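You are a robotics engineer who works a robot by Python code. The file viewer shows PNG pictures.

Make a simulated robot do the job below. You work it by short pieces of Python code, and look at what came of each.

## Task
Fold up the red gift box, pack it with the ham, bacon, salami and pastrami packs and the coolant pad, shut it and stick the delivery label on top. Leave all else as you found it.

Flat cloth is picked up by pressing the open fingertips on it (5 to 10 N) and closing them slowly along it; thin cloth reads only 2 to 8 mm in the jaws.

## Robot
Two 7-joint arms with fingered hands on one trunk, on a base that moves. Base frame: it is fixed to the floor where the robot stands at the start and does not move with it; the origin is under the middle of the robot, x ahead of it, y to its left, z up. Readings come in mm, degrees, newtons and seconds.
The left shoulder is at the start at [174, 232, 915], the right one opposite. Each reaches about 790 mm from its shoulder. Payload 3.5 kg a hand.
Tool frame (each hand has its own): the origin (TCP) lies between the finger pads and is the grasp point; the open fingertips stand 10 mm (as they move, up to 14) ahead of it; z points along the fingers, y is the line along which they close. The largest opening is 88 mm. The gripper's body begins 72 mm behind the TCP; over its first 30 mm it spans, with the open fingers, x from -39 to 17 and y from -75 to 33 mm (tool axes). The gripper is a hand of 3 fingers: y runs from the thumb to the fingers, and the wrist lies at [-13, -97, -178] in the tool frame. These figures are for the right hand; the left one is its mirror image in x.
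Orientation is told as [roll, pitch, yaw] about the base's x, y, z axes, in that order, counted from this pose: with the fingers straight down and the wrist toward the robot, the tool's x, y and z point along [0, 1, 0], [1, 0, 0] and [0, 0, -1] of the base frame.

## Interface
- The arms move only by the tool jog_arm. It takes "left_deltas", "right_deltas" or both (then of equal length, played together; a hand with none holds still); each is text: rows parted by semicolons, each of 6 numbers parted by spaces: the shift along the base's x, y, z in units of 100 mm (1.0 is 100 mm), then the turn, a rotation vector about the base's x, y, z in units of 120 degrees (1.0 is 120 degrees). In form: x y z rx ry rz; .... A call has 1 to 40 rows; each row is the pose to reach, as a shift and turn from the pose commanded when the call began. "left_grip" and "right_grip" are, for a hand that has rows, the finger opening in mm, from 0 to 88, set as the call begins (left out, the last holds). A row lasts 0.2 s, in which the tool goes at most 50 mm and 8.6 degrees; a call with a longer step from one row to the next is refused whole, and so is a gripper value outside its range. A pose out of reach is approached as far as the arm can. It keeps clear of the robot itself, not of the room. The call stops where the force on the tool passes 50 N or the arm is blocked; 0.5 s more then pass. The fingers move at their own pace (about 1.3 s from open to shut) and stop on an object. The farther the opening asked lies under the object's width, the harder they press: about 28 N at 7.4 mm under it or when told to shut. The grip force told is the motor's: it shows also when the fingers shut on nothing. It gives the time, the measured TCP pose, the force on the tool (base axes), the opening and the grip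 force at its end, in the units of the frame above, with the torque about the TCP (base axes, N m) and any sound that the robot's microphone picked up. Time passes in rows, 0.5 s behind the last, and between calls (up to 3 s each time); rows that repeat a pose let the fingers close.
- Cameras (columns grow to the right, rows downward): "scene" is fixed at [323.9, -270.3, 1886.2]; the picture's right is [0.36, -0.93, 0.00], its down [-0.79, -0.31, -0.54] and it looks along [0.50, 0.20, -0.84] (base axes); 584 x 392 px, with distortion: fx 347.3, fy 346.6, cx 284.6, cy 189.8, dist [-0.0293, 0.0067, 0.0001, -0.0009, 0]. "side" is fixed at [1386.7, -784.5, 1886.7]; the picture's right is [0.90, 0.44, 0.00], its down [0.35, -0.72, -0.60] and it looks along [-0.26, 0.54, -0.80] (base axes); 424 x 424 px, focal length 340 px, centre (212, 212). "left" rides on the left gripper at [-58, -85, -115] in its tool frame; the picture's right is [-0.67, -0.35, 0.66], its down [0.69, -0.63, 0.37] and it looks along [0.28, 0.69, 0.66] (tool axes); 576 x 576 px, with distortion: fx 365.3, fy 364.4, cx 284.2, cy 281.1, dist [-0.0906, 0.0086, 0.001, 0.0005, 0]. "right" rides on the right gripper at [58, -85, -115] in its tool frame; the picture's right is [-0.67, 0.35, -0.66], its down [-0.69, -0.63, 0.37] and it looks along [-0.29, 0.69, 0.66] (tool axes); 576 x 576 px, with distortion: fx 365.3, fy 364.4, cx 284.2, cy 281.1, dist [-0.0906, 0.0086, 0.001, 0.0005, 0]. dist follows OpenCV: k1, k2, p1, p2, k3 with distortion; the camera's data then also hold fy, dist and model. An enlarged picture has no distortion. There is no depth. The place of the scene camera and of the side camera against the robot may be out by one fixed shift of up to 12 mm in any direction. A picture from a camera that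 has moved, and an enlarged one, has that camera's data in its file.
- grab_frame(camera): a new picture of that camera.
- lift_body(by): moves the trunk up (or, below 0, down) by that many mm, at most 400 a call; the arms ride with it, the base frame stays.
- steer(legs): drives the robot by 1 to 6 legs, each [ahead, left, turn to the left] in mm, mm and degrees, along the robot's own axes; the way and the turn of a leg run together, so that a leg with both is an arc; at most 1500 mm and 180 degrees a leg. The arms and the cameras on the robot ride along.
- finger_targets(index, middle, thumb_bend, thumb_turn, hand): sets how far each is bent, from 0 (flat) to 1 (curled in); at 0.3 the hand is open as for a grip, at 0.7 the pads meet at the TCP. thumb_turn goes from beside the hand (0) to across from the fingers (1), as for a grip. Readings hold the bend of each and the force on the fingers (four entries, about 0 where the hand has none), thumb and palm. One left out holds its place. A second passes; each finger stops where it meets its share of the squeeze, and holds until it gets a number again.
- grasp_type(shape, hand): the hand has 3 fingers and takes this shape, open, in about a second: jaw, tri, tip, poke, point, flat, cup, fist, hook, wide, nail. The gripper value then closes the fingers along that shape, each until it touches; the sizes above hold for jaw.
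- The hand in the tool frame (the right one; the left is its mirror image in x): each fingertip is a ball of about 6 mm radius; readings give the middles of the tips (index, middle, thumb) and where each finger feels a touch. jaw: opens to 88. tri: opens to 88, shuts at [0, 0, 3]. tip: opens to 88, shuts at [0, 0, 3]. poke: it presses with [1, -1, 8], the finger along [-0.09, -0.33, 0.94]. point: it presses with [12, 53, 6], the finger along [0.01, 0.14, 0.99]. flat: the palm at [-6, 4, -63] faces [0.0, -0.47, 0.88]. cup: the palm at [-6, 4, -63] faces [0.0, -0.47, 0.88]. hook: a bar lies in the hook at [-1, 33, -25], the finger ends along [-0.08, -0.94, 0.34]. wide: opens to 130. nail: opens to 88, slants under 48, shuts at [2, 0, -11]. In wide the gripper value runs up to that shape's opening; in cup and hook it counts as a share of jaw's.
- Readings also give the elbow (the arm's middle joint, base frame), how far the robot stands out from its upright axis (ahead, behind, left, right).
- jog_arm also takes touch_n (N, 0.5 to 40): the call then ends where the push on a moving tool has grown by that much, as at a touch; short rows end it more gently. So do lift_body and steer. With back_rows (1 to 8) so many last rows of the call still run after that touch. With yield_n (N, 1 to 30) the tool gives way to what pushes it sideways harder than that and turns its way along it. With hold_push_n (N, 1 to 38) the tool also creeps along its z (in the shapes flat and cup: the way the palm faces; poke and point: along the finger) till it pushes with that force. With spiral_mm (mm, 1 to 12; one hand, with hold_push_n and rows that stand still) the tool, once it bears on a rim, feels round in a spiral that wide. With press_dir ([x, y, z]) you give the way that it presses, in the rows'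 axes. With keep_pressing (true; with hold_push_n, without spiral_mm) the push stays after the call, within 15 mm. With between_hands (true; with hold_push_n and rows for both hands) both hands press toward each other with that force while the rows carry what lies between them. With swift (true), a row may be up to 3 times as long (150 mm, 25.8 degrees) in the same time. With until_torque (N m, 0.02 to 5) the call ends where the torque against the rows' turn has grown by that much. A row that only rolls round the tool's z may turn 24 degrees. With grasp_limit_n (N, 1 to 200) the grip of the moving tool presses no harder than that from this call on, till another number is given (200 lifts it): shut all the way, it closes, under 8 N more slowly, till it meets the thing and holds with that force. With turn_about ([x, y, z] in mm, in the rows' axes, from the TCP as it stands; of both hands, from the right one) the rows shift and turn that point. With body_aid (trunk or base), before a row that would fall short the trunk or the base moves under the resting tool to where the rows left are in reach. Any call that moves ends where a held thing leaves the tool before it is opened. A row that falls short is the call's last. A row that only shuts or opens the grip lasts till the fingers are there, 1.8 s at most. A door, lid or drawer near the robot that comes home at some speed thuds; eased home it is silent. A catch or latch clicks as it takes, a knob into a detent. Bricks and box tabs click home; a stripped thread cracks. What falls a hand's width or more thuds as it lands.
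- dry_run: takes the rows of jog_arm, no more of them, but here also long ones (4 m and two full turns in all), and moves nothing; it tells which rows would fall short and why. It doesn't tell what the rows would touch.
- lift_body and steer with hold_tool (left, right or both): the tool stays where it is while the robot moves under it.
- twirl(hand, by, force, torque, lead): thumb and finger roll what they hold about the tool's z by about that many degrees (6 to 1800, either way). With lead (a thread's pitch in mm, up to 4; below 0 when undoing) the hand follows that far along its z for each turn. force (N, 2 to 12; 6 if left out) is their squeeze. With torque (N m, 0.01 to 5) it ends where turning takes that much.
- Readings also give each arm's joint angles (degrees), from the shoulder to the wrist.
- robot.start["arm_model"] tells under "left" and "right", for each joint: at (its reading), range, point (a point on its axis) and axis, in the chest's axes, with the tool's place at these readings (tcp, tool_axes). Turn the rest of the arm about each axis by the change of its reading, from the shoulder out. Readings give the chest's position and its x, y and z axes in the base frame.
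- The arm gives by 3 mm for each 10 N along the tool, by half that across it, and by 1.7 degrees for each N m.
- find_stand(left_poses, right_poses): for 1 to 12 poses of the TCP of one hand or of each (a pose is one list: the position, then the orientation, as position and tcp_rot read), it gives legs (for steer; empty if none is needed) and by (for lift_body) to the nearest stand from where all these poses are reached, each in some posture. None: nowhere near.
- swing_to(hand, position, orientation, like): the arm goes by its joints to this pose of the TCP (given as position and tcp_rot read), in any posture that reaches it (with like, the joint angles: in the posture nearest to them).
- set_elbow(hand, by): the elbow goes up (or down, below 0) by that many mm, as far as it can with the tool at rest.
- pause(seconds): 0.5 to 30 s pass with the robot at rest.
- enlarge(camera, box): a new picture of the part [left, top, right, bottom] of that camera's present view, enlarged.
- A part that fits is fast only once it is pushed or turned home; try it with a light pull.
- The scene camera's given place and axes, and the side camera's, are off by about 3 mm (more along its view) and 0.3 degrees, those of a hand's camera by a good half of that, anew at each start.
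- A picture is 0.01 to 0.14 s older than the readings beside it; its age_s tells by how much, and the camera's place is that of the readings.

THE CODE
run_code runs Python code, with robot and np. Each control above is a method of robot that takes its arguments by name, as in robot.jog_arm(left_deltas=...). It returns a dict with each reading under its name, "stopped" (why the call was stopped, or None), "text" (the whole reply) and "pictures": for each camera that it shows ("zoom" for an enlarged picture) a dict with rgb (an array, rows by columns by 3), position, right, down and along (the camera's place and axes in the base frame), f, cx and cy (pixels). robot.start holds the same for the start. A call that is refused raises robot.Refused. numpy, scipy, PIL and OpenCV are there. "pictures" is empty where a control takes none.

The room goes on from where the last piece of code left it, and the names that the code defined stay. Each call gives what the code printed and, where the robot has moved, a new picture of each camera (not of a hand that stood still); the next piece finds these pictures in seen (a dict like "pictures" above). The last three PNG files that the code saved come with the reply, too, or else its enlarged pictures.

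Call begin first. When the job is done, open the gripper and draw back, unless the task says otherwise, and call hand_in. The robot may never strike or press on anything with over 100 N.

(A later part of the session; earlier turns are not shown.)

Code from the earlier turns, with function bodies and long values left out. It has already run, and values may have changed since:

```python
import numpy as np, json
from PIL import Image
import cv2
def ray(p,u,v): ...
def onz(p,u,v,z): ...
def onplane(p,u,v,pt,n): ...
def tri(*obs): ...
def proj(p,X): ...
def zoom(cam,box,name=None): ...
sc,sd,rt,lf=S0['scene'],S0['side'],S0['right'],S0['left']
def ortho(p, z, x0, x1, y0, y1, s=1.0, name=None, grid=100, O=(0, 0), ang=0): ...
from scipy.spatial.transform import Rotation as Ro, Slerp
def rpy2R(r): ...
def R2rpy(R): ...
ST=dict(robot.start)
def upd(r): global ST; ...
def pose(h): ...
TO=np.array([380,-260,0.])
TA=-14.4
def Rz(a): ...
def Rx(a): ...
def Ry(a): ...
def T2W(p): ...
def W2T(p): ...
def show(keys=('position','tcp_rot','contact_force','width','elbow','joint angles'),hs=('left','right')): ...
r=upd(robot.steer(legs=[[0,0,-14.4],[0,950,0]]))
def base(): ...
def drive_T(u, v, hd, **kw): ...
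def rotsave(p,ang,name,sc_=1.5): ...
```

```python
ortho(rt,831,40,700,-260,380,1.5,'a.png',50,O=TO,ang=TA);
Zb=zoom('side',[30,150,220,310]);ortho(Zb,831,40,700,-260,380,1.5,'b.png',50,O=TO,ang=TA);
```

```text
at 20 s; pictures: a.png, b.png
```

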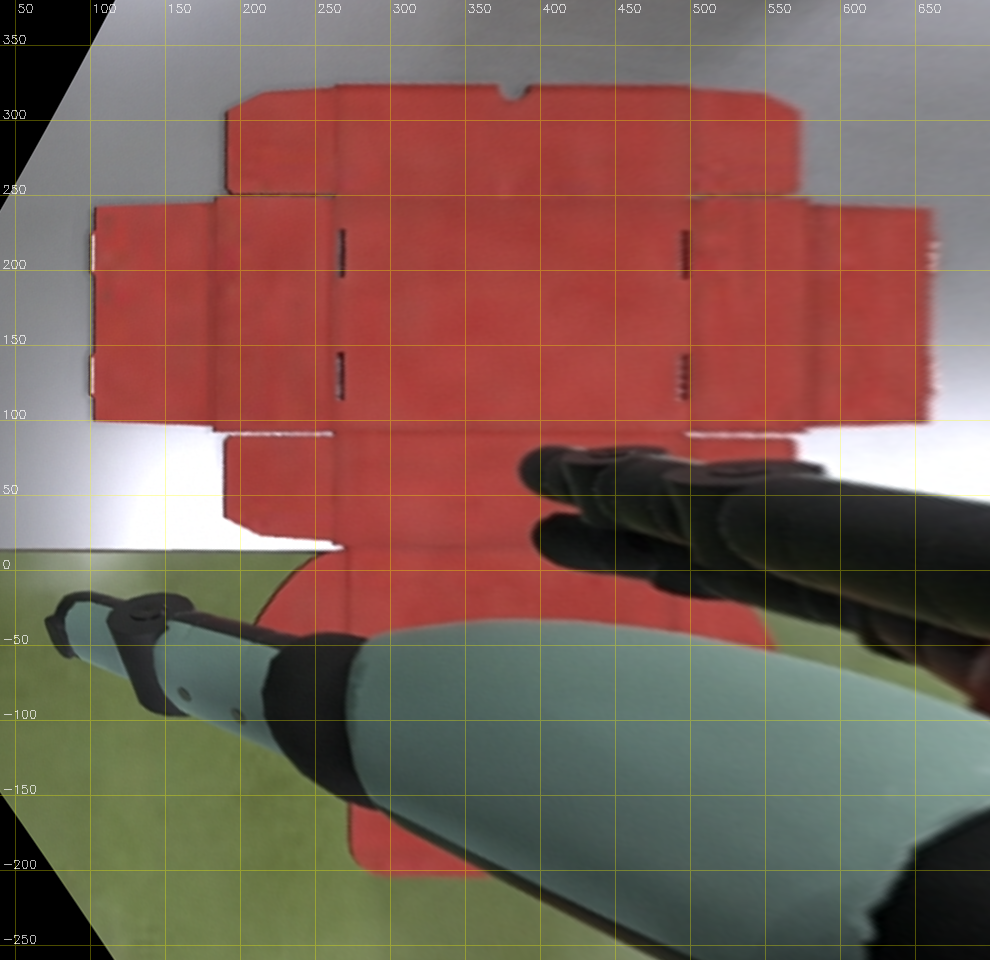

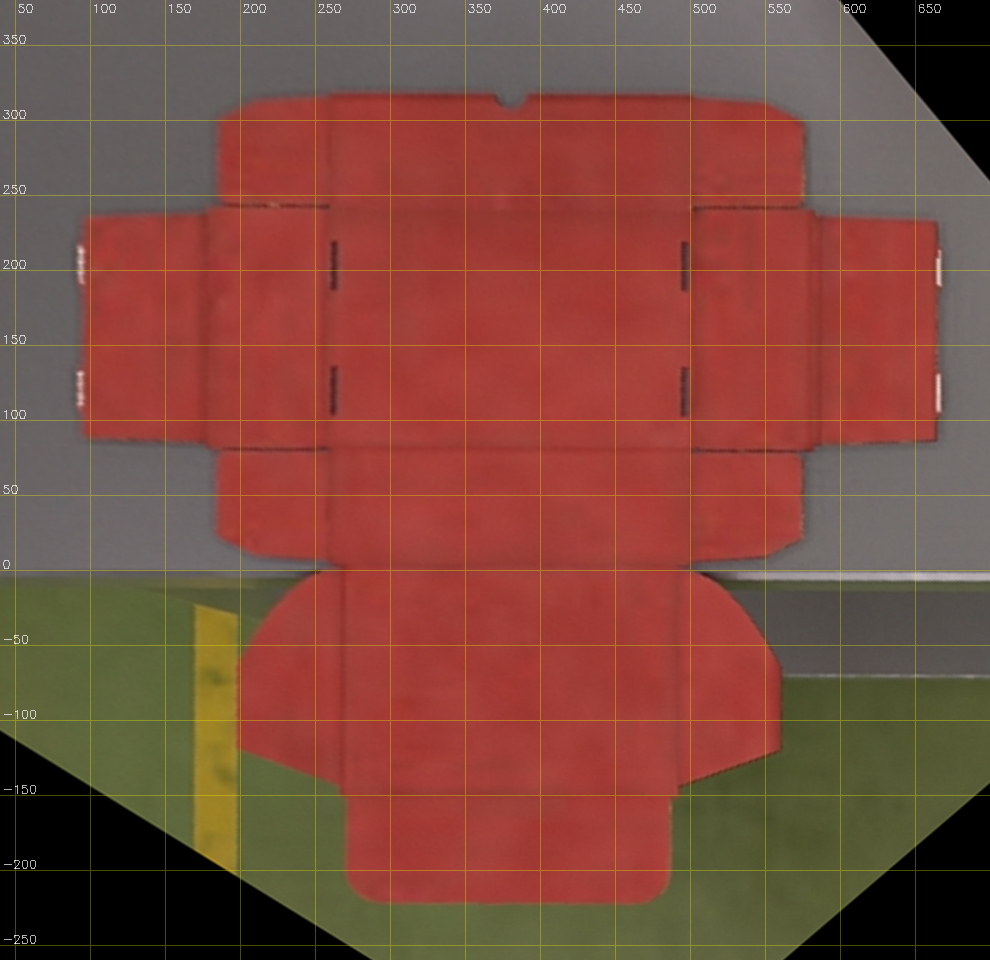

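```python
p=robot.grab_frame(camera='right')['pictures']['right'];p2=robot.grab_frame(camera='left')['pictures']['left']
a=ortho(p,0,-1500,2500,-3000,1000,0.15,None,500,O=TO,ang=TA);b=ortho(p2,0,-1500,2500,-3000,1000,0.15,None,500,O=TO,ang=TA)
c=ortho(rt,0,-1500,2500,-3000,1000,0.15,None,500,O=TO,ang=TA)
Image.fromarray(np.hstack([a,b,c])).save('a.png')
```

```text
at 20 s; pictures: a.png
```

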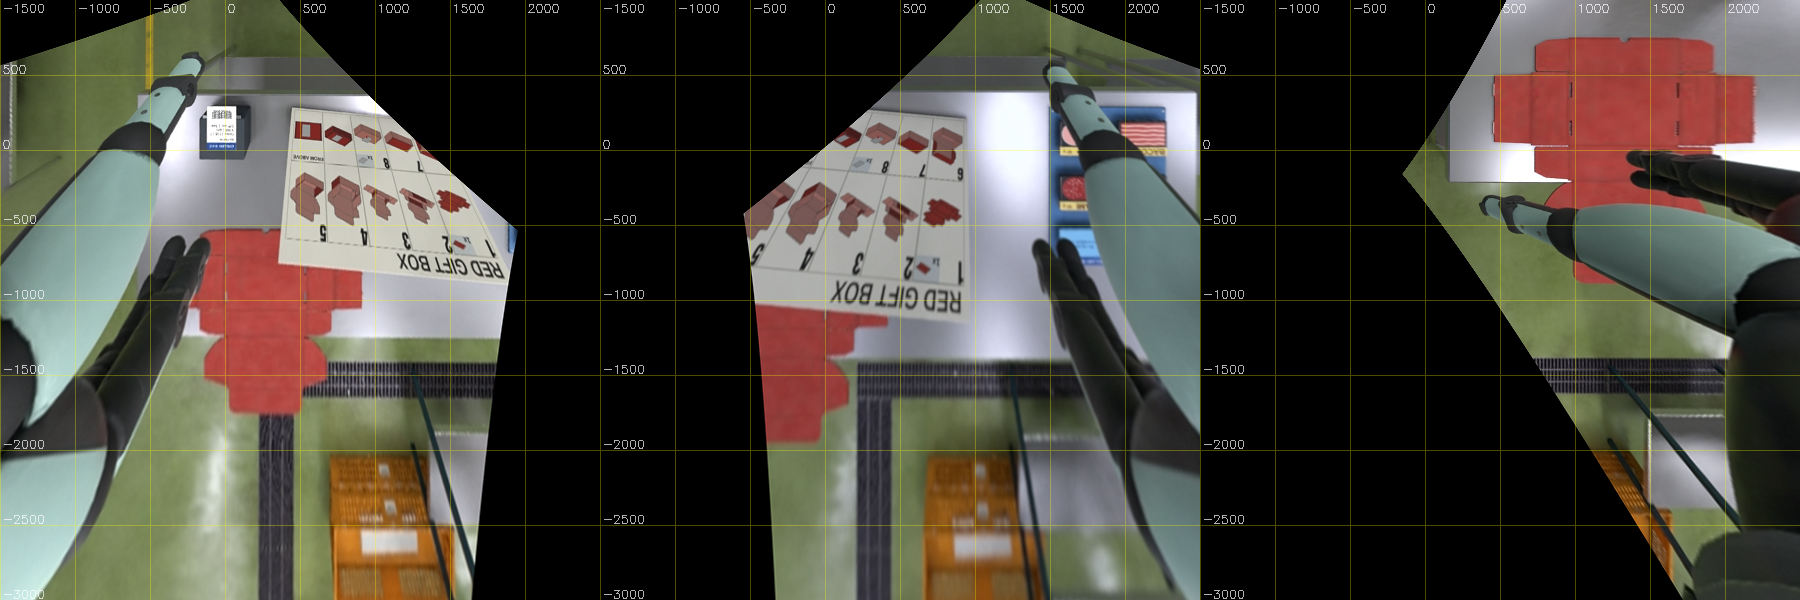

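```python
drive_T(-430,1330,-90)
drive_T(-450,300,-90)
drive_T(-430,-700,0)
drive_T(380,-720,90);show()
```

```text
base T [-418. 1312.    0.] -88.3 None
base T [-438.  300.    0.] -88.9 None
base T [-442. -684.    0.] -1.8 None
base T [ 358. -725.    0.] 86.8 None
t 49.6 stopped None base [546.0, -1051.2, 72.4] trunk [-274.0, 180.0] out [549.0, 255.0, 546.0, 486.0]
left [('position', [420.4, -504.1, 1263.0]), ('tcp_rot', [0.0, -0.1, 72.1]), ('contact_force', [0.4, 1.0, 0.3]), ('width', 87.7), ('elbow', [148.5, -711.5, 1315.6]), ('joint angles', [96.4, 83.7, -52.6, 105.4, 122.3, -108.2, 80.3])]
right [('position', [849.9, -698.9, 1361.5]), ('tcp_rot', [0.0, 0.1, 72.1]), ('contact_force', [-0.4, -0.6, 0.8]), ('width', 87.6), ('elbow', [1004.7, -991.7, 1413.8]), ('joint angles', [134.2, 75.0, -78.1, 100.9, -115.8, 114.4, -161.3])]
at 50 s; pictures: scene, right, left, side
```

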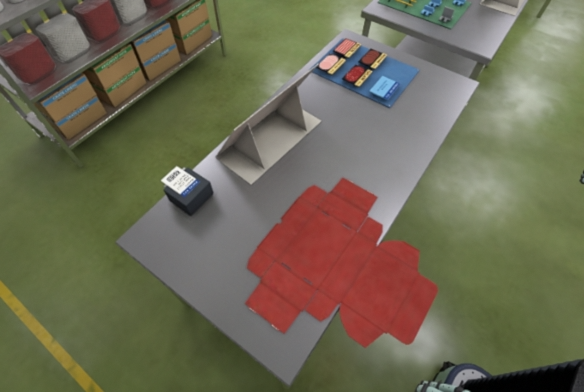

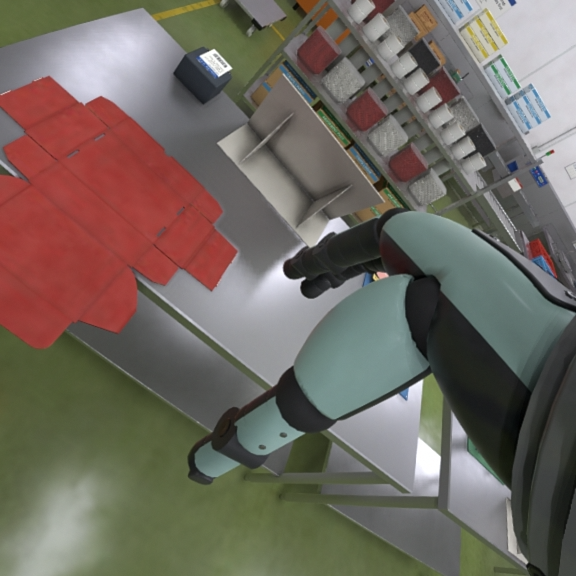

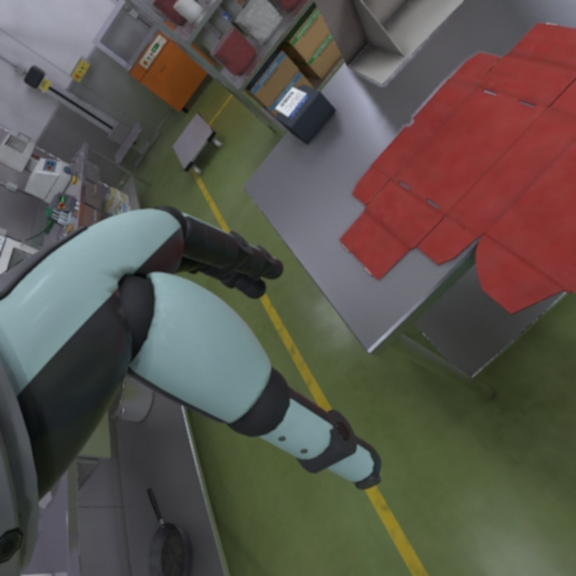

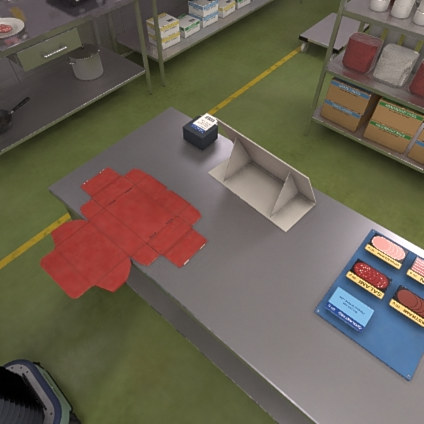

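```python
TO=np.array([380,-260,828.]);RT=Rz(TA)
def T2W(p): return TO+RT@np.array(p,float)
def W2T(p): return RT.T@(np.array(p,float)-TO)
NEU=np.array([[-1,0,0],[0,1,0],[0,0,-1.]]).T
def ori(yaw=0,pitch=0,roll=0):
    # pitch>0: fingers swing forward (toward tool +y); roll>0: fingers swing to robot's left
    return Rz(yaw)@Ry(roll)@Rx(pitch)@NEU
def tp(h):
    p,R=pose(h);return W2T(p),RT.T@R
def camT(p):
    q=dict(p);q['position']=W2T(p['position'])
    for k in('right','down','along'): q[k]=RT.T@np.array(p[k])
    return q
def grab(c): return camT(robot.grab_frame(camera=c)['pictures'][c])
def zm(c,box,name=None): return camT(zoom(c,box,name))
AM=robot.start['arm_model']
def fk(h,q):
    m=AM[h];R=np.eye(3);t=np.zeros(3);pts=[];axs=[]
    for i in range(7):
        p=np.array(m['point'][i]);a=np.array(m['axis'][i]);a=a/np.linalg.norm(a)
        pts.append(R@p+t);axs.append(R@a)
        Ri=Ro.from_rotvec(a*np.radians(q[i]-m['at'][i])).as_matrix()
        t=R@(p-Ri@p)+t;R=R@Ri
    return R@np.array(m['tcp'])+t,R@np.array(m['tool_axes']).T,np.array(pts),np.array(axs)
def chestT(): return W2T(ST['chest position']),RT.T@np.array(ST['chest axes']).T
for h in('left','right'):
    p,R,pts,_=fk(h,ST[h+'_joint angles']);c,C=chestT();print(h,(c+C@p).round(1),tp(h)[0].round(1),(C@R).round(2).tolist(),(c+pts@C.T).round())
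CMD={}
def cur(h):
    p,R=tp(h)
    if h in CMD:
        cp,cR=CMD[h]
        if np.linalg.norm(cp-p)<8 and Ro.from_matrix(cR@R.T).magnitude()<np.radians(3): return cp.copy(),cR.copy()
    return p,R
def interp(p0,R0_,wps,step,astep):
    out=[]
    for p1,R1 in wps:
        p1=p0 if p1 is None else np.array(p1,float);R1=R0_ if R1 is None else R1
        rv=Ro.from_matrix(R1@R0_.T).as_rotvec()
        n=max(1,int(np.ceil(np.linalg.norm(p1-p0)/step-1e-6)),int(np.ceil(np.degrees(np.linalg.norm(rv))/astep-1e-6)))
        for i in range(1,n+1): out.append((p0+(p1-p0)*i/n,Ro.from_rotvec(rv*i/n).as_matrix()@R0_))
        p0,R0_=p1,R1
    return out
def rows(p0,R0_,seq):
    return '; '.join(' '.join('%.5f'%x for x in [*(RT@(p-p0)/100),*(RT@Ro.from_matrix(R@R0_.T).as_rotvec(degrees=True)/120)]) for p,R in seq)
def go(L=None,R=None,step=25,astep=6,lg=None,rg=None,hold=0,quiet=False,**kw):
    seqs={}
    for h,w in(('left',L),('right',R)):
        if w is not None:
            if isinstance(w,tuple): w=[w]
            seqs[h]=interp(*cur(h),w,step,astep)
    n=max(len(s) for s in seqs.values())+hold
    for h in seqs: seqs[h]+= [seqs[h][-1]]*(n-len(seqs[h]))
    for i in range(0,n,40):
        a=dict(kw)
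        for h in seqs: a[h+'_deltas']=rows(*cur(h),seqs[h][i:i+40])
        if i==0:
            if lg is not None:a['left_grip']=lg
            if rg is not None:a['right_grip']=rg
        r=upd(robot.jog_arm(**a));global LAST;LAST=r
        for h in seqs:
            if r['stopped'] or 'hold_push_n' in kw or 'yield_n' in kw: CMD.pop(h,None)
            else: CMD[h]=seqs[h][i:i+40][-1]
        if r['stopped']: break
    if not quiet or r['stopped']: rep(list(seqs),{h:seqs[h][-1] for h in seqs})
    return r
def extra(r): return [l for l in r['text'].split('\n') if not l.split(':')[0] in robot.start]
def rep(hs=('left','right'),tg=None):
    for h in hs:
        p,R=tp(h);s=''
        if tg: s='err %.1f/%.1f'%(np.linalg.norm(p-tg[h][0]),np.degrees(Ro.from_matrix(R@tg[h][1].T).magnitude()))
        print(h[0].upper(),p.round(1),s,'F',(RT.T@np.array(ST[h+'_contact_force'])).round(1),'w',ST[h+'_width'],'g',ST[h+'_grip_force'],'ff',ST[h+'_finger forces'],'el',W2T(ST[h+'_elbow']).round(),'q',np.round(ST[h+'_joint angles']).astype(int).tolist())
    e=extra(LAST)
    if e or LAST['stopped']: print('   !',LAST['stopped'],e)
def dry(L=None,R=None):
    a={}
    for h,w in(('left',L),('right',R)):
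        if w is not None:
            if isinstance(w,tuple): w=[w]
            a[h+'_deltas']=rows(*cur(h),interp(*cur(h),w,1e4,170))
    r=robot.dry_run(**a);print(r['text'][:700]);return r
def do(name,**kw):
    global LAST
    LAST=upd(getattr(robot,name)(**kw))
    if name in('steer','lift_body','swing_to'): CMD.clear()
    e=extra(LAST)
    if e or LAST['stopped']: print('   !',name,LAST['stopped'],e)
    return LAST
def drive_T(u,v,hd,**kw):
    b=base();W=T2W([u,v,0])[:2]-b[:2];d=(Rz(-b[2])@np.array([*W,0]))[:2]
    legs=[]
    if np.linalg.norm(d)>3: legs.append([float(d[0]),float(d[1]),0])
    t=(hd+TA-b[2]+180)%360-180
    if abs(t)>0.5: legs.append([0,0,float(t)])
    if legs: do('steer',legs=legs,**kw)
    b=base();print('base T',W2T([b[0],b[1],0]).round()[:2],round(b[2]-TA,1))
drive_T(380,-700,90)
rep()
dry(L=([250,-250,480],ori()),R=([400,-150,200],ori(90,0,0)))
```

```text
left [ 100.2 -230.8  436.2] [  99.8 -226.4  435. ] [[-1.0, 0.06, -0.0], [0.06, 1.0, 0.01], [0.0, 0.01, -1.0]] [[ 182. -682.  367.]
 [ 123. -657.  386.]
 [  47. -614.  411.]
 [-113. -495.  484.]
 [ -64. -429.  533.]
 [  82. -328.  613.]
 [  84. -295.  570.]]
right [ 563.8 -314.8  534.4] [ 564.3 -308.3  533.5] [[-1.0, 0.06, -0.0], [0.06, 1.0, 0.0], [0.0, 0.0, -1.0]] [[ 528. -703.  367.]
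 [ 586. -689.  398.]
 [ 652. -654.  449.]
 [ 784. -556.  584.]
 [ 727. -501.  638.]
 [ 571. -413.  712.]
 [ 573. -380.  668.]]
base T [ 376. -700.] 89.8
L [  95.  -215.7  435.8]  F [-0.   0.2  0. ] w 87.7 g 0.0 ff [0.0, 0.0, 0.1, 0.1, 0.0, 0.0] el [-100. -494.  486.] q [96, 84, -53, 105, 122, -108, 80]
R [ 561.9 -274.   533.7]  F [ 0.5  1.4 -0.4] w 87.6 g 0.1 ff [0.0, 0.0, 0.0, 0.0, 0.0, 0.0] el [ 798. -505.  583.] q [134, 75, -78, 101, -116, 114, -161]
right hand would fall short: row 1 (row 1: joint 7 at its end (1 is at the shoulder); short by 233.0 mm and 54.0 degrees; another posture of the arm reaches the last pose; with body_aid the robot looks for a place from which the rows are in reach)
left fingertips at the last pose, as now bent (base frame): [[579.0, -519.0, 1306.0], [565.0, -515.0, 1306.0], [549.0, -614.0, 1308.0]]
right fingertips at the last pose, as now bent (base frame): [[683.0, -498.0, 1026.0], [686.0, -484.0, 1025.0], [781.0, -518.0, 1028.0]]
at 51 s; pictures: scene, right, left, side
```

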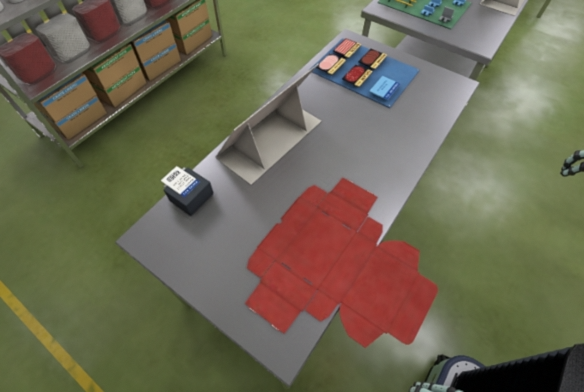

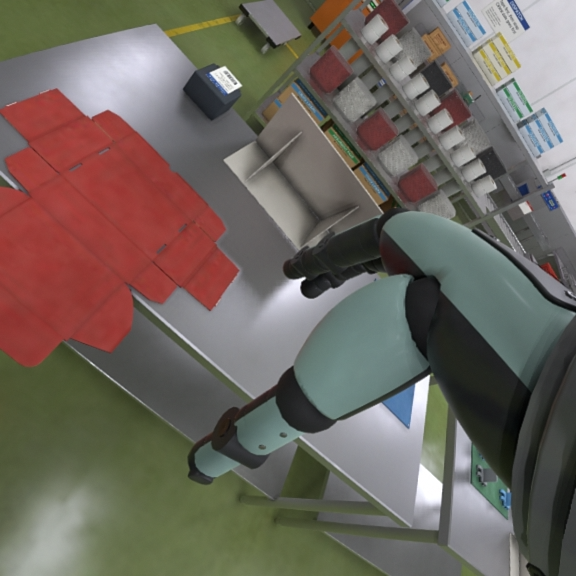

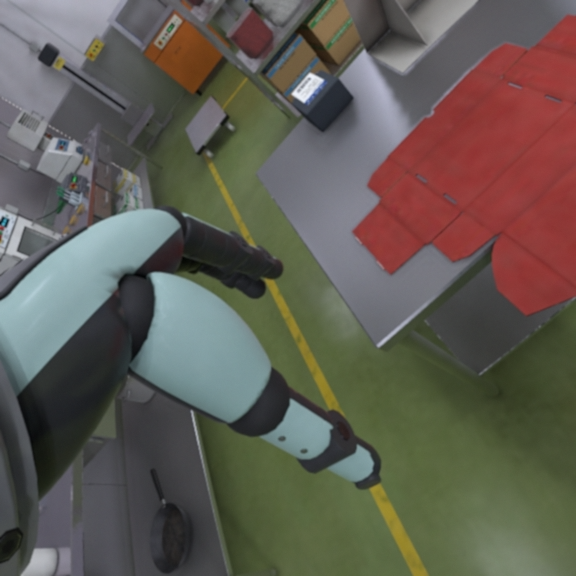

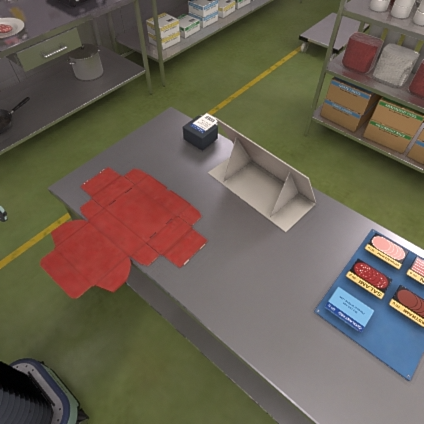

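```python
def rotm(a,t):
    K=np.array([[0,-a[2],a[1]],[a[2],0,-a[0]],[-a[1],a[0],0]]);return np.eye(3)+np.sin(t)*K+(1-np.cos(t))*K@K
AMc={h:dict(p=np.array(AM[h]['point']),a=np.array(AM[h]['axis'])/np.linalg.norm(AM[h]['axis'],axis=1)[:,None],at=np.array(AM[h]['at']),rg=np.array(AM[h]['range']),tcp=np.array(AM[h]['tcp']),R=Ro.from_matrix(np.array(AM[h]['tool_axes']).T).as_matrix()) for h in AM}
def fk(h,q):
    m=AMc[h];R=np.eye(3);t=np.zeros(3);pts=[];axs=[]
    for i in range(7):
        p=m['p'][i];a=m['a'][i];pts.append(R@p+t);axs.append(R@a)
        Ri=rotm(a,np.radians(q[i]-m['at'][i]));t=R@(p-Ri@p)+t;R=R@Ri
    return R@m['tcp']+t,R@m['R'],np.array(pts),np.array(axs)
def ik(h,p,R,q0,ch=None,it=60,ns=0.1):
    c,C=ch or chestT();pt=C.T@(np.array(p,float)-c);Rt=C.T@R;rg=AMc[h]['rg'];q=np.array(q0,float);mid=rg.mean(1);half=(rg[:,1]-rg[:,0])/2
    for k in range(it):
        x,Rx_,pts,axs=fk(h,q);e=np.r_[(pt-x)/300,Ro.from_matrix(Rt@Rx_.T).as_rotvec()]
        J=np.vstack([np.cross(axs,x-pts).T/300,axs.T]);Jp=J.T@np.linalg.inv(J@J.T+1e-3*np.eye(6))
        s=(q-mid)/half;g=-s**5*ns*(1 if k<it-8 else 0)
        dq=Jp@e+(np.eye(7)-Jp@J)@g;m=np.abs(dq).max()
        if m>0.3:dq*=0.3/m
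        q=np.clip(q+np.degrees(dq),rg[:,0],rg[:,1])
    x,Rx_,pts,axs=fk(h,q)
    return q,np.linalg.norm(pt-x)+3*np.degrees(Ro.from_matrix(Rt@Rx_.T).magnitude()),c+pts@C.T
def marg(h,q): rg=AMc[h]['rg'];return np.minimum(q-rg[:,0],rg[:,1]-q)
def iks(h,p,R,ch=None,n=24,pr=True):
    rs=np.random.RandomState(0);rg=AMc[h]['rg'];out=[]
    for i in range(n):
        q0=np.r_[[70,60,-40,80]+rs.randn(4)*20,rs.uniform(-140,140,3)]
        q,e,pts=ik(h,p,R,q0,ch)
        if e<2 and not any(np.abs(q[4:]-o[0][4:]).max()<40 for o in out): out.append((q,pts))
    out.sort(key=lambda o:-marg(h,o[0]).min())
    if pr:
        for q,pts in out: print('  ',h,q.round().astype(int).tolist(),'marg',int(marg(h,q).min()),'elbow',pts[3].round(),'wrist',pts[5].round())
    return out
for yaw in(0,45,90):
    print(yaw);iks('right',[480,-150,150],ori(yaw));iks('left',[280,-150,150],ori(-yaw))
```

```text
0
   right [72, 45, -64, 100, 73, -94, 98] marg 44 elbow [ 746. -383.  323.] wrist [ 493. -247.  328.]
   right [101, 48, -103, 100, -139, 66, -108] marg 24 elbow [ 721. -373.  449.] wrist [ 493. -247.  328.]
   left [73, 44, -64, 100, 73, -95, 99] marg 44 elbow [  12. -379.  321.] wrist [ 267. -247.  328.]
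   left [102, 47, -103, 100, -139, 66, -108] marg 24 elbow [  38. -369.  450.] wrist [ 267. -247.  328.]
   left [53, 26, -33, 99, 164, 117, -172] marg 0 elbow [  63. -409.  207.] wrist [ 267. -247.  328.]
45
   right [54, 36, -33, 92, 84, -89, 28] marg 51 elbow [ 738. -413.  236.] wrist [ 557. -209.  328.]
   right [99, 54, -104, 93, 101, -32, 25] marg 42 elbow [ 751. -386.  447.] wrist [ 557. -209.  328.]
   right [56, 39, -37, 92, -144, 85, 159] marg 12 elbow [ 748. -410.  250.] wrist [ 557. -210.  328.]
   right [97, 54, -101, 93, -99, 35, -172] marg 0 elbow [ 755. -387.  438.] wrist [ 558. -210.  328.]
   left [55, 36, -33, 93, 83, -89, 29] marg 51 elbow [  18. -410.  235.] wrist [ 203. -210.  328.]
   left [103, 52, -110, 94, 101, -28, 26] marg 36 elbow [  15. -381.  461.] wrist [ 203. -210.  328.]
   left [57, 39, -37, 93, -145, 85, 160] marg 12 elbow [   9. -407.  249.] wrist [ 203. -209.  328.]
   left [97, 54, -101, 94, -100, 35, -170] marg 2 elbow [   1. -383.  437.] wrist [ 203. -210.  328.]
90
   right [72, 42, -56, 70, -99, 84, 100] marg 64 elbow [ 733. -378.  318.] wrist [ 577. -137.  328.]
   right [64, 34, -36, 69, 119, -100, -24] marg 45 elbow [ 712. -384.  271.] wrist [ 577. -137.  328.]
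   right [100, 45, -110, 70, -40, 57, 88] marg 37 elbow [ 711. -367.  437.] wrist [ 577. -137.  328.]
   right [115, 35, -142, 69, -148, -56, -87] marg 5 elbow [ 650. -364.  488.] wrist [ 577. -137.  328.]
   left [72, 41, -56, 70, -100, 84, 101] marg 64 elbow [  22. -375.  317.] wrist [ 183. -137.  328.]
   left [64, 33, -36, 70, 118, -99, -23] marg 45 elbow [  43. -382.  270.] wrist [ 183. -137.  328.]
   left [101, 45, -110, 70, -40, 56, 89] marg 36 elbow [  45. -364.  438.] wrist [ 183. -137.  328.]
   left [115, 34, -142, 70, -148, -55, -87] marg 5 elbow [ 106. -362.  489.] wrist [ 183. -137.  328.]
at 51 s; pictures: none, as the robot has not moved
```

```python
def swing(h,p,R,like=None):
    a=dict(hand=h,position=T2W(p).tolist(),orientation=R2rpy(RT@R).tolist())
    if like is not None:a['like']=[float(x) for x in like]
    do('swing_to',**a);rep([h],{h:(np.array(p),R)})
s=iks('right',[560,-220,380],ori(20))
swing('right',[560,-220,380],ori(20),like=[o for o in s if o[0][5]<0][0][0])
```

```text
right [101, 77, -66, 111, 116, -87, 66] marg 33 elbow [ 832. -469.  489.] wrist [ 605. -307.  558.]
   right [110, 78, -78, 111, -109, 80, -162] marg 10 elbow [ 830. -480.  513.] wrist [ 605. -307.  558.]
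   right [74, 57, -24, 110, -152, 126, 172] marg 0 elbow [ 800. -411.  374.] wrist [ 605. -307.  558.]
R [ 560.5 -220.4  380.1] err 0.7/0.3 F [-0.6 -0.5  0.7] w 87.8 g 0.2 ff [0.0, 0.1, 0.0, 0.0, 0.0, 0.0] el [ 835. -470.  493.] q [102, 78, -66, 112, 116, -86, 67]
at 56 s; pictures: scene, right, side
```

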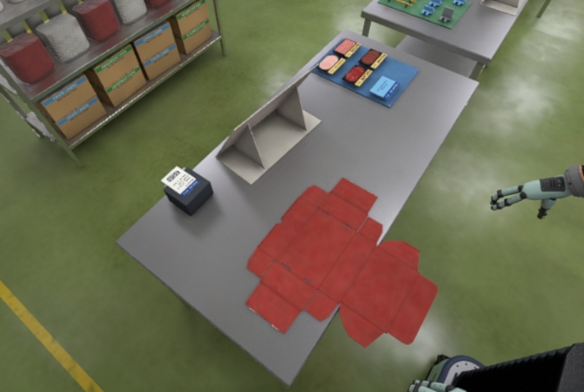

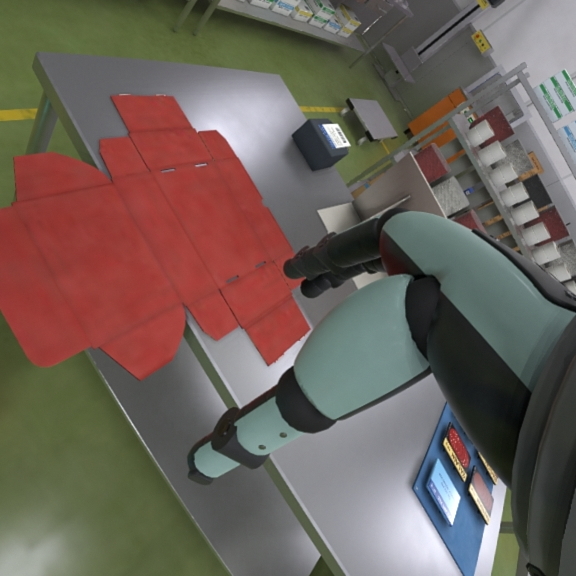

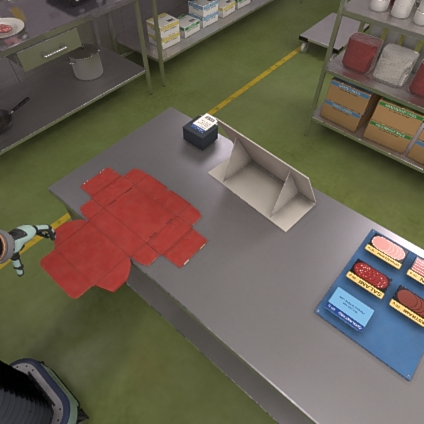

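```python
go(L=([230,-230,330],ori(-55,20,0)),R=([500,-200,200],ori(0,0,30)),step=35,astep=7)
def rect(p,O,ex,ey,x0,x1,y0,y1,s=2.0,grid=20):
    xs=np.arange(x0,x1,1/s);ys=np.arange(y0,y1,1/s);X,Y=np.meshgrid(xs,ys)
    P=np.array(O)+X.reshape(-1,1)*np.array(ex)+Y.reshape(-1,1)*np.array(ey)
    uv=proj(p,P);dz=P-p['position'];uv[(dz@p['along'])/np.linalg.norm(dz,axis=1)<0.55]=-10
    uv=uv.reshape(X.shape+(2,)).astype(np.float32)
    im=cv2.remap(np.ascontiguousarray(p['rgb']),uv[...,0],uv[...,1],cv2.INTER_CUBIC)
    if grid:
        ov=im.copy()
        for gx in np.arange(np.ceil(x0/grid)*grid,x1,grid):
            u=int(round((gx-x0)*s));cv2.line(ov,(u,0),(u,im.shape[0]),(255,255,0),1);cv2.putText(im,str(int(gx)),(u+2,10),0,0.35,(255,255,255),1)
        for gy in np.arange(np.ceil(y0/grid)*grid,y1,grid):
            v=int(round((gy-y0)*s));cv2.line(ov,(0,v),(im.shape[1],v),(255,255,0),1);cv2.putText(im,str(int(gy)),(2,v-2),0,0.35,(255,255,255),1)
        im=cv2.addWeighted(im,0.8,ov,0.2,0)
    return im
def zat(c,P,rad):
    p=grab(c);uv=proj(p,P)[0];d=np.linalg.norm(np.array(P)-p['position']);r=rad*p['f']/d*1.1;H,W=p['rgb'].shape[:2]
    box=[max(0,uv[0]-r),max(0,uv[1]-r),min(W,uv[0]+r),min(H,uv[1]+r)]
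    return zm(c,[int(b) for b in box])
def handpic():
    p,R=tp('right');z=zat('left',p+R@[0,0,-70],140);return rect(z,p,R[:,1],R[:,2],-130,110,-200,30,2.0)
ims=[handpic()]
for sh,g in(('jaw',0),('nail',40),('point',None),('poke',None),('flat',None)):
    do('grasp_type',shape=sh,hand='right')
    if g is not None: go(R=(None,None),rg=g,hold=6,quiet=True)
    print(sh,ST['right_bend'],ST['right_fingertips']);ims.append(handpic())
Image.fromarray(np.vstack([np.hstack(ims[:3]),np.hstack(ims[3:])])).save('a.png')
```

```text
L [ 227.8 -231.5  332.2] err 3.4/0.2 F [-1.  -0.5  0. ] w 87.7 g 0.0 ff [0.0, 0.1, 0.1, 0.0, 0.1, 0.0] el [-116. -484.  379.] q [61, 76, -33, 119, 112, -59, 19]
R [ 500.5 -197.5  199.6] err 2.6/0.4 F [-1.  -0.2 -0.1] w 87.8 g 0.0 ff [0.0, 0.0, 0.1, 0.0, 0.0, 0.1] el [ 844. -447.  380.] q [73, 70, -68, 119, 72, -54, 102]
   ! None ["left joints allow a turn about the tool's z of: [80.0, -100.0]", "right joints allow a turn about the tool's z of: [110.0, -20.0]"]
jaw [0.72, 0.72, 0.74, 1.0] [[4.6, -1.7, 1.6], [-10.0, -0.2, 1.9], [-2.4, 1.0, 1.0]]
nail [0.6, 0.93, 0.39, 1.0] [[0.8, 26.5, -11.0], [-7.3, -2.9, -38.7], [0.5, -26.6, -11.7]]
point [0.26, 0.96, 1.0, 0.64] [[11.9, 55.6, -1.7], [-7.8, -6.7, -42.7], [15.8, 26.8, -23.0]]
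poke [0.7, 0.9, 1.0, 0.94] [[1.9, 3.0, 3.0], [-7.2, -2.9, -36.1], [8.3, 2.6, -32.1]]
flat [0.02, 0.04, 0.76, 0.17] [[7.5, 78.0, -16.8], [-10.3, 85.0, -12.7], [37.2, 45.3, -39.1]]
at 72 s; pictures: scene, right, left, side, a.png
```

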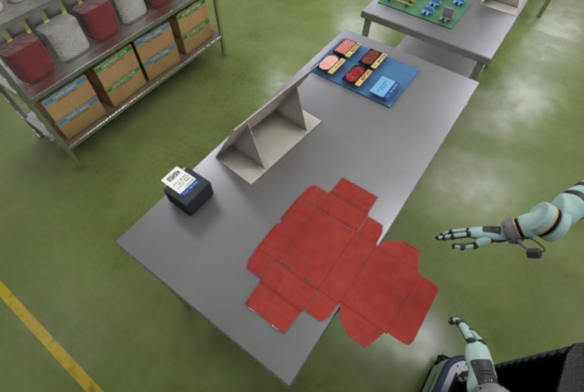

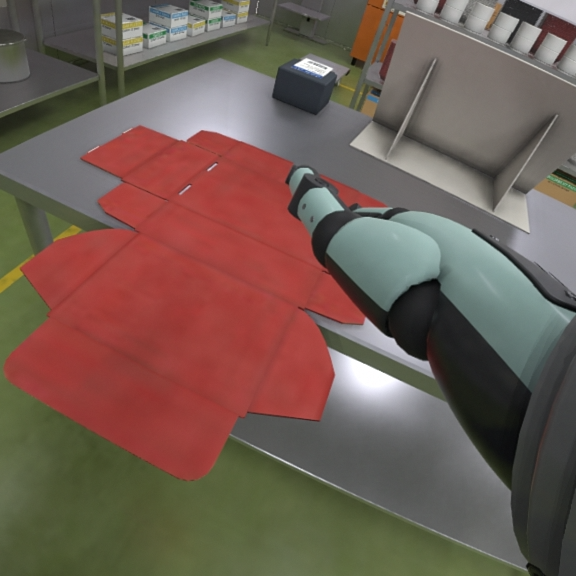

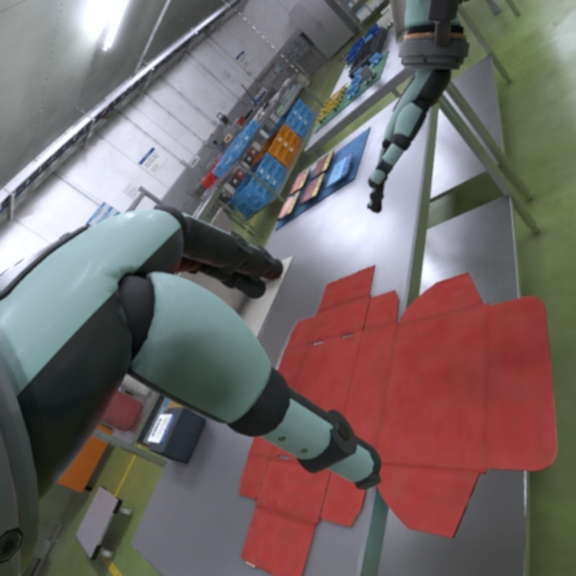

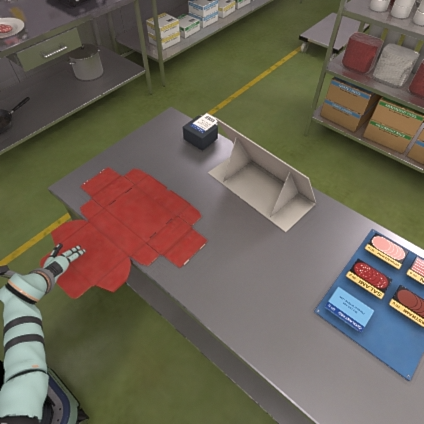

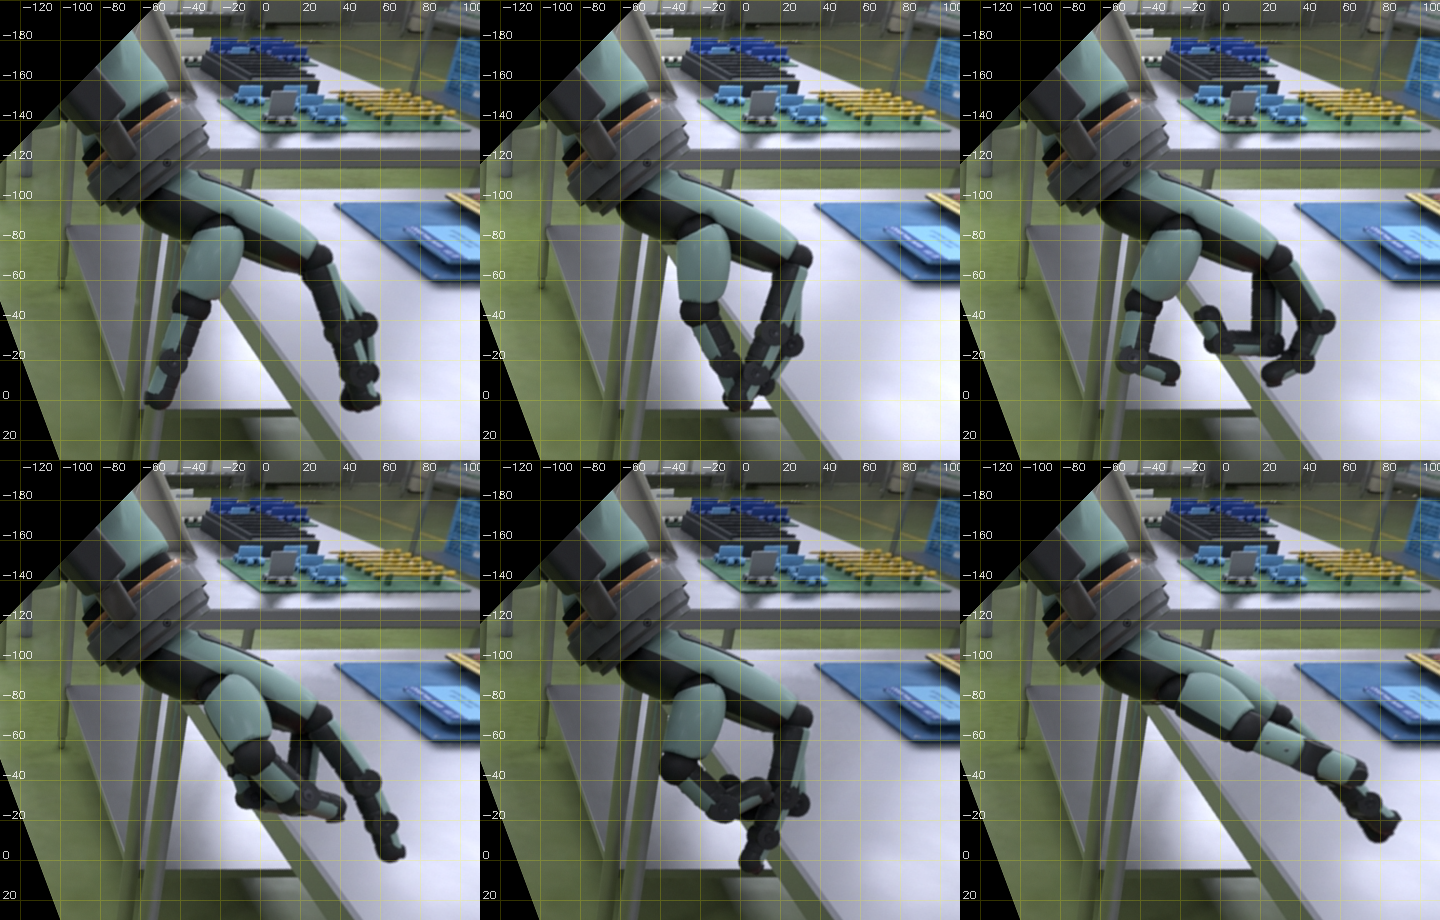

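```python
do('grasp_type',shape='jaw',hand='right')
go(L=([200,-200,330],ori(-30,0,0)),R=([560,-200,330],ori(30,0,0)),step=35,astep=7,quiet=True)
drive_T(380,-530,90)
do('lift_body',by=-110);print(chestT(),ST['trunk travel left (down, up)'],ST['stands out']);rep()
```

```text
base T [ 375. -534.] 89.4
(array([ 379.97495534, -490.72097297,  254.9       ]), array([[ 5.84327430e-03, -1.00000835e+00,  1.36526197e-03],
       [ 9.74467863e-01,  5.99642463e-03,  2.24285880e-01],
       [-2.24300000e-01,  1.00000000e-04,  9.74500000e-01]])) [-163.0, 292.0] [562.0, 259.0, 541.0, 539.0]
L [203.  -36.6 224.1]  F [ 0.1 -0.6 -0.2] w 87.7 g 0.0 ff [0.0, 0.1, 0.1, 0.0, 0.0, 0.0] el [ -95. -260.  326.] q [92, 81, -50, 120, 114, -87, 60]
R [566.  -32.9 222. ]  F [-0.4  0.5 -0.1] w 87.9 g 0.1 ff [0.1, 0.0, 0.0, 0.0, 0.0, 0.0] el [ 854. -265.  329.] q [95, 82, -54, 119, 114, -84, 58]
at 79 s; pictures: scene, right, left, side
```

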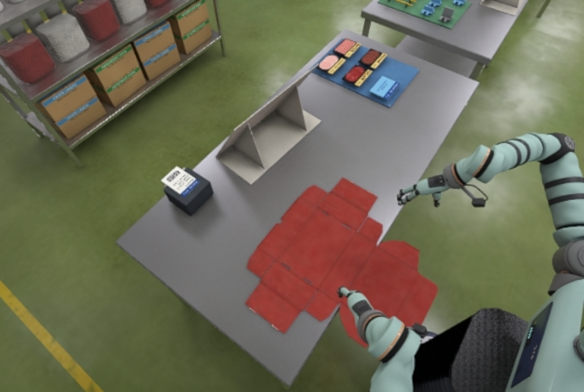

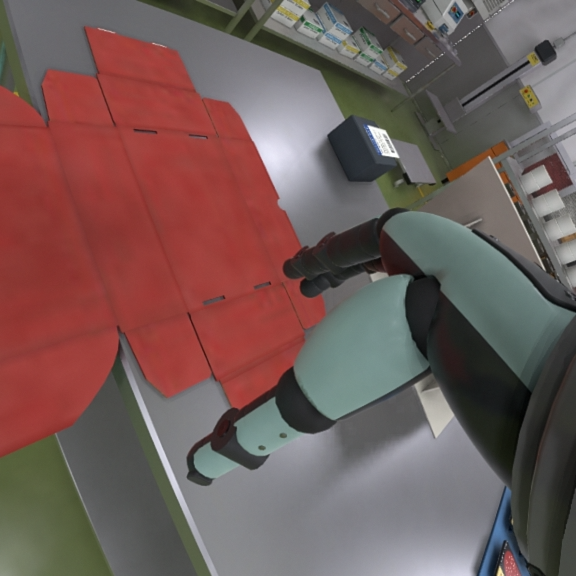

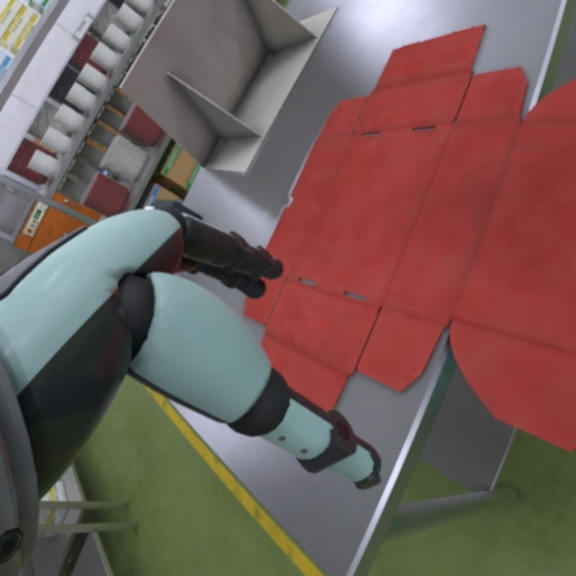

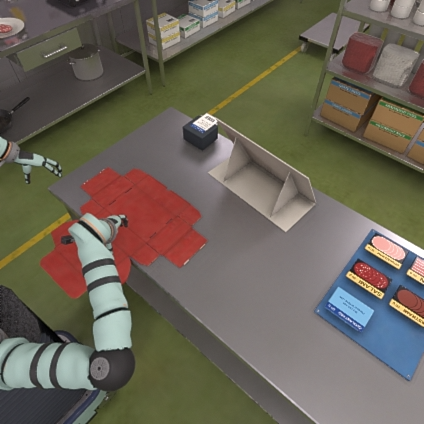

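```python
ZL=zm('left',[240,20,540,400]);ZR=zm('right',[30,20,330,410]);PL=grab('left');PR=grab('right')
go(L=[([300,130,120],ori(-40)),([315,175,30],ori(-40))],lg=0,step=30,hold=2)
go(L=([315,175,-5],None),step=4,touch_n=3)
print(ST['left_fingertips'])
```

```text
L [314.8 177.9  26.3] err 4.7/0.4 F [0.  0.3 0.2] w 0.0 g 27.5 ff [0.0, 0.0, 0.1, 0.0, 0.0, 0.0] el [  93. -138.  204.] q [85, 32, -55, 53, 93, -66, 13]
   ! None ['left_mean force: [0.17, 0.11, -0.04]', 'right_mean force: [-0.31, 0.06, -0.04]', "left joints allow a turn about the tool's z of: [20.0, -90.0]"]
L [315.5 177.7   3.8] err 9.2/0.3 F [ 0.1  0.4 -0.1] w 0.0 g 28.0 ff [0.0, 0.0, 0.1, 0.1, 0.0, 0.0] el [  99. -143.  189.] q [83, 30, -55, 52, 91, -64, 12]
   ! stopped in row 8 (left hand): the force on the tool changed by as much as was asked; the commanded pose now lies on the row's line, as far along as the tool got ["left joints allow a turn about the tool's z of: [20.0, -90.0]", "stopped in row 8 (left hand): the force on the tool changed by as much as was asked; the commanded pose now lies on the row's line, as far along as the tool got"]
[[-3.8, -6.1, -0.6], [9.4, 1.2, 3.0], [1.2, 5.7, -1.2]]
at 85 s; pictures: scene, left, side, 057_zoom.png, 058_zoom.png
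```

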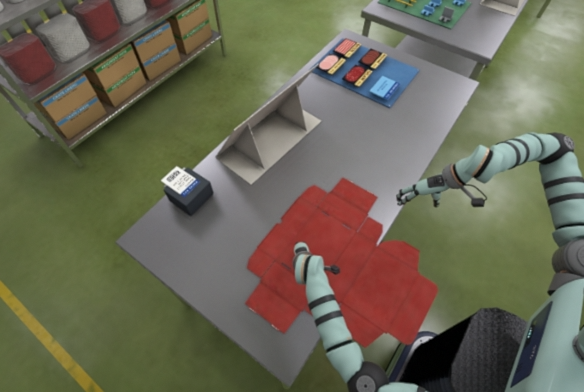

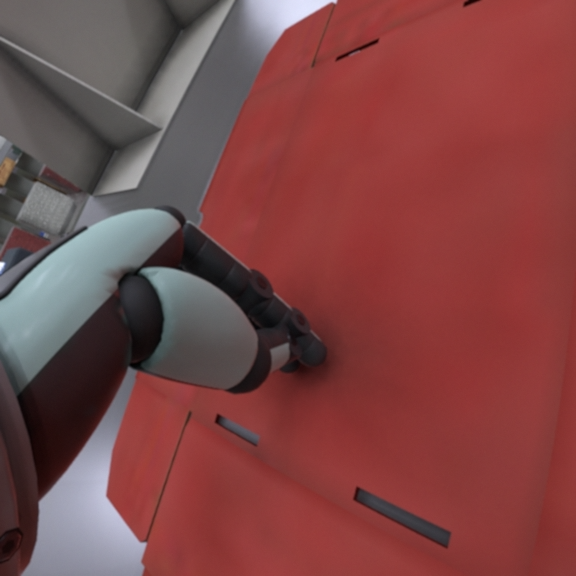

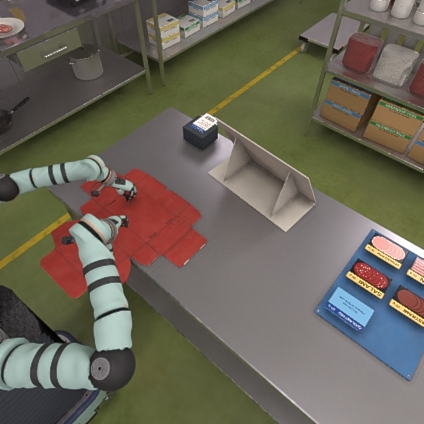

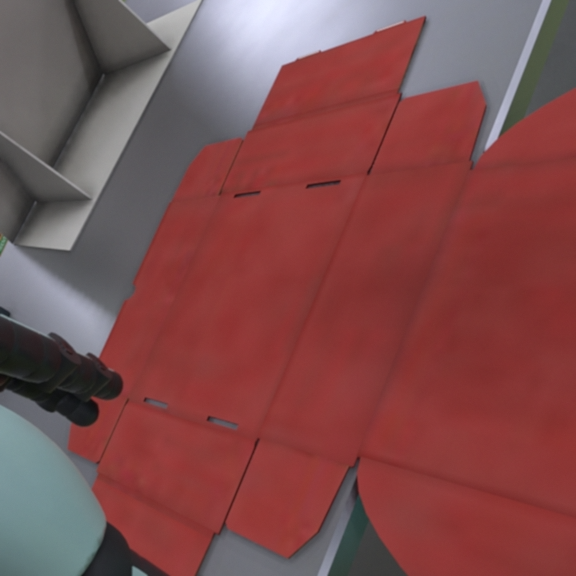

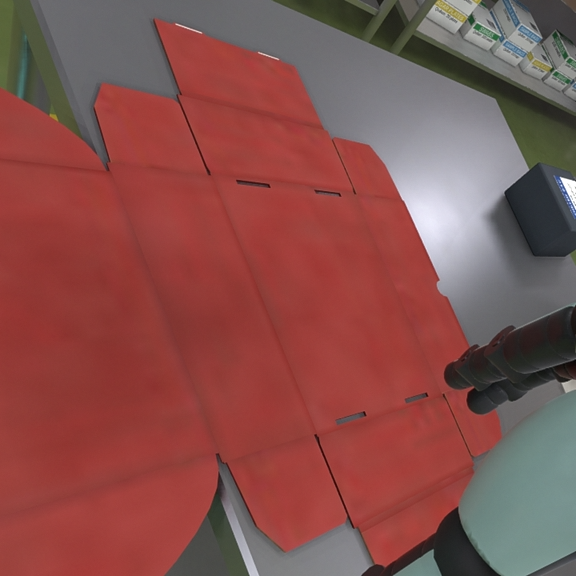

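```python
def cur(h): return tp(h)
def extra(r): return [l for l in r['text'].split('\n') if not l.split(':')[0] in robot.start and 'joints allow' not in l and not l.startswith('stopped') and 'mean force' not in l]
def tips(h):
    p,R=tp(h);return p+np.array(ST[h+'_fingertips'])@R.T
def mf(h,r=None):
    r=r or LAST;return (RT.T@np.array(r.get(h+'_mean force',r[h+'_contact_force']))).round(2)
go(L=(None,None),hold=8,hold_push_n=6);print(tips('left').round(1),ST['left_fingertips'],mf('left'))
for n,a,b in [('s1',(323,184),(351,417)),('s2',(247,194),(416,398)),('s3',(223,422),(253,184)),('s4',(155,402),(328,193)),('lidc',(471,166),(218,455)),('lidc2',(358,458),(107,168))]:
    print(n,tri((ZL,*a),(ZR,*b)))
```

```text
L [315.7 178.1   3.4] err 0.6/0.1 F [-0.9  1.3  7.3] w 0.0 g 28.2 ff [0.0, 19.1, 0.0, 0.1, 0.0, 0.1] el [ 100. -140.  190.] q [83, 30, -55, 51, 91, -63, 11]
   ! None ['left_touch: [-, [7.5, 0.8, 3.0], -]']
[[314.7 171.    4. ]
 [307.2 184.1   1.3]
 [318.7 184.3   5.3]] [[-3.8, -6.1, -0.6], [10.4, -0.9, 2.0], [1.7, 6.6, -1.9]] [0.86 0.62 4.76]
s1 (array([5.024e+02, 1.231e+02, 1.000e-01]), [0.3, 0.3])
s2 (array([503.4, 206.3,  -0.9]), [0.9, 0.9])
s3 (array([271.2, 125. ,  -2. ]), [0.0, 0.0])
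s4 (array([271.2, 208.9,  -1.4]), [0.4, 0.4])
lidc (array([5.003e+02, 7.700e+00, 3.000e-01]), [0.3, 0.3])
lidc2 (array([273.2,   8.9,  -1.5]), [0.2, 0.2])
at 87 s; pictures: scene, side
```

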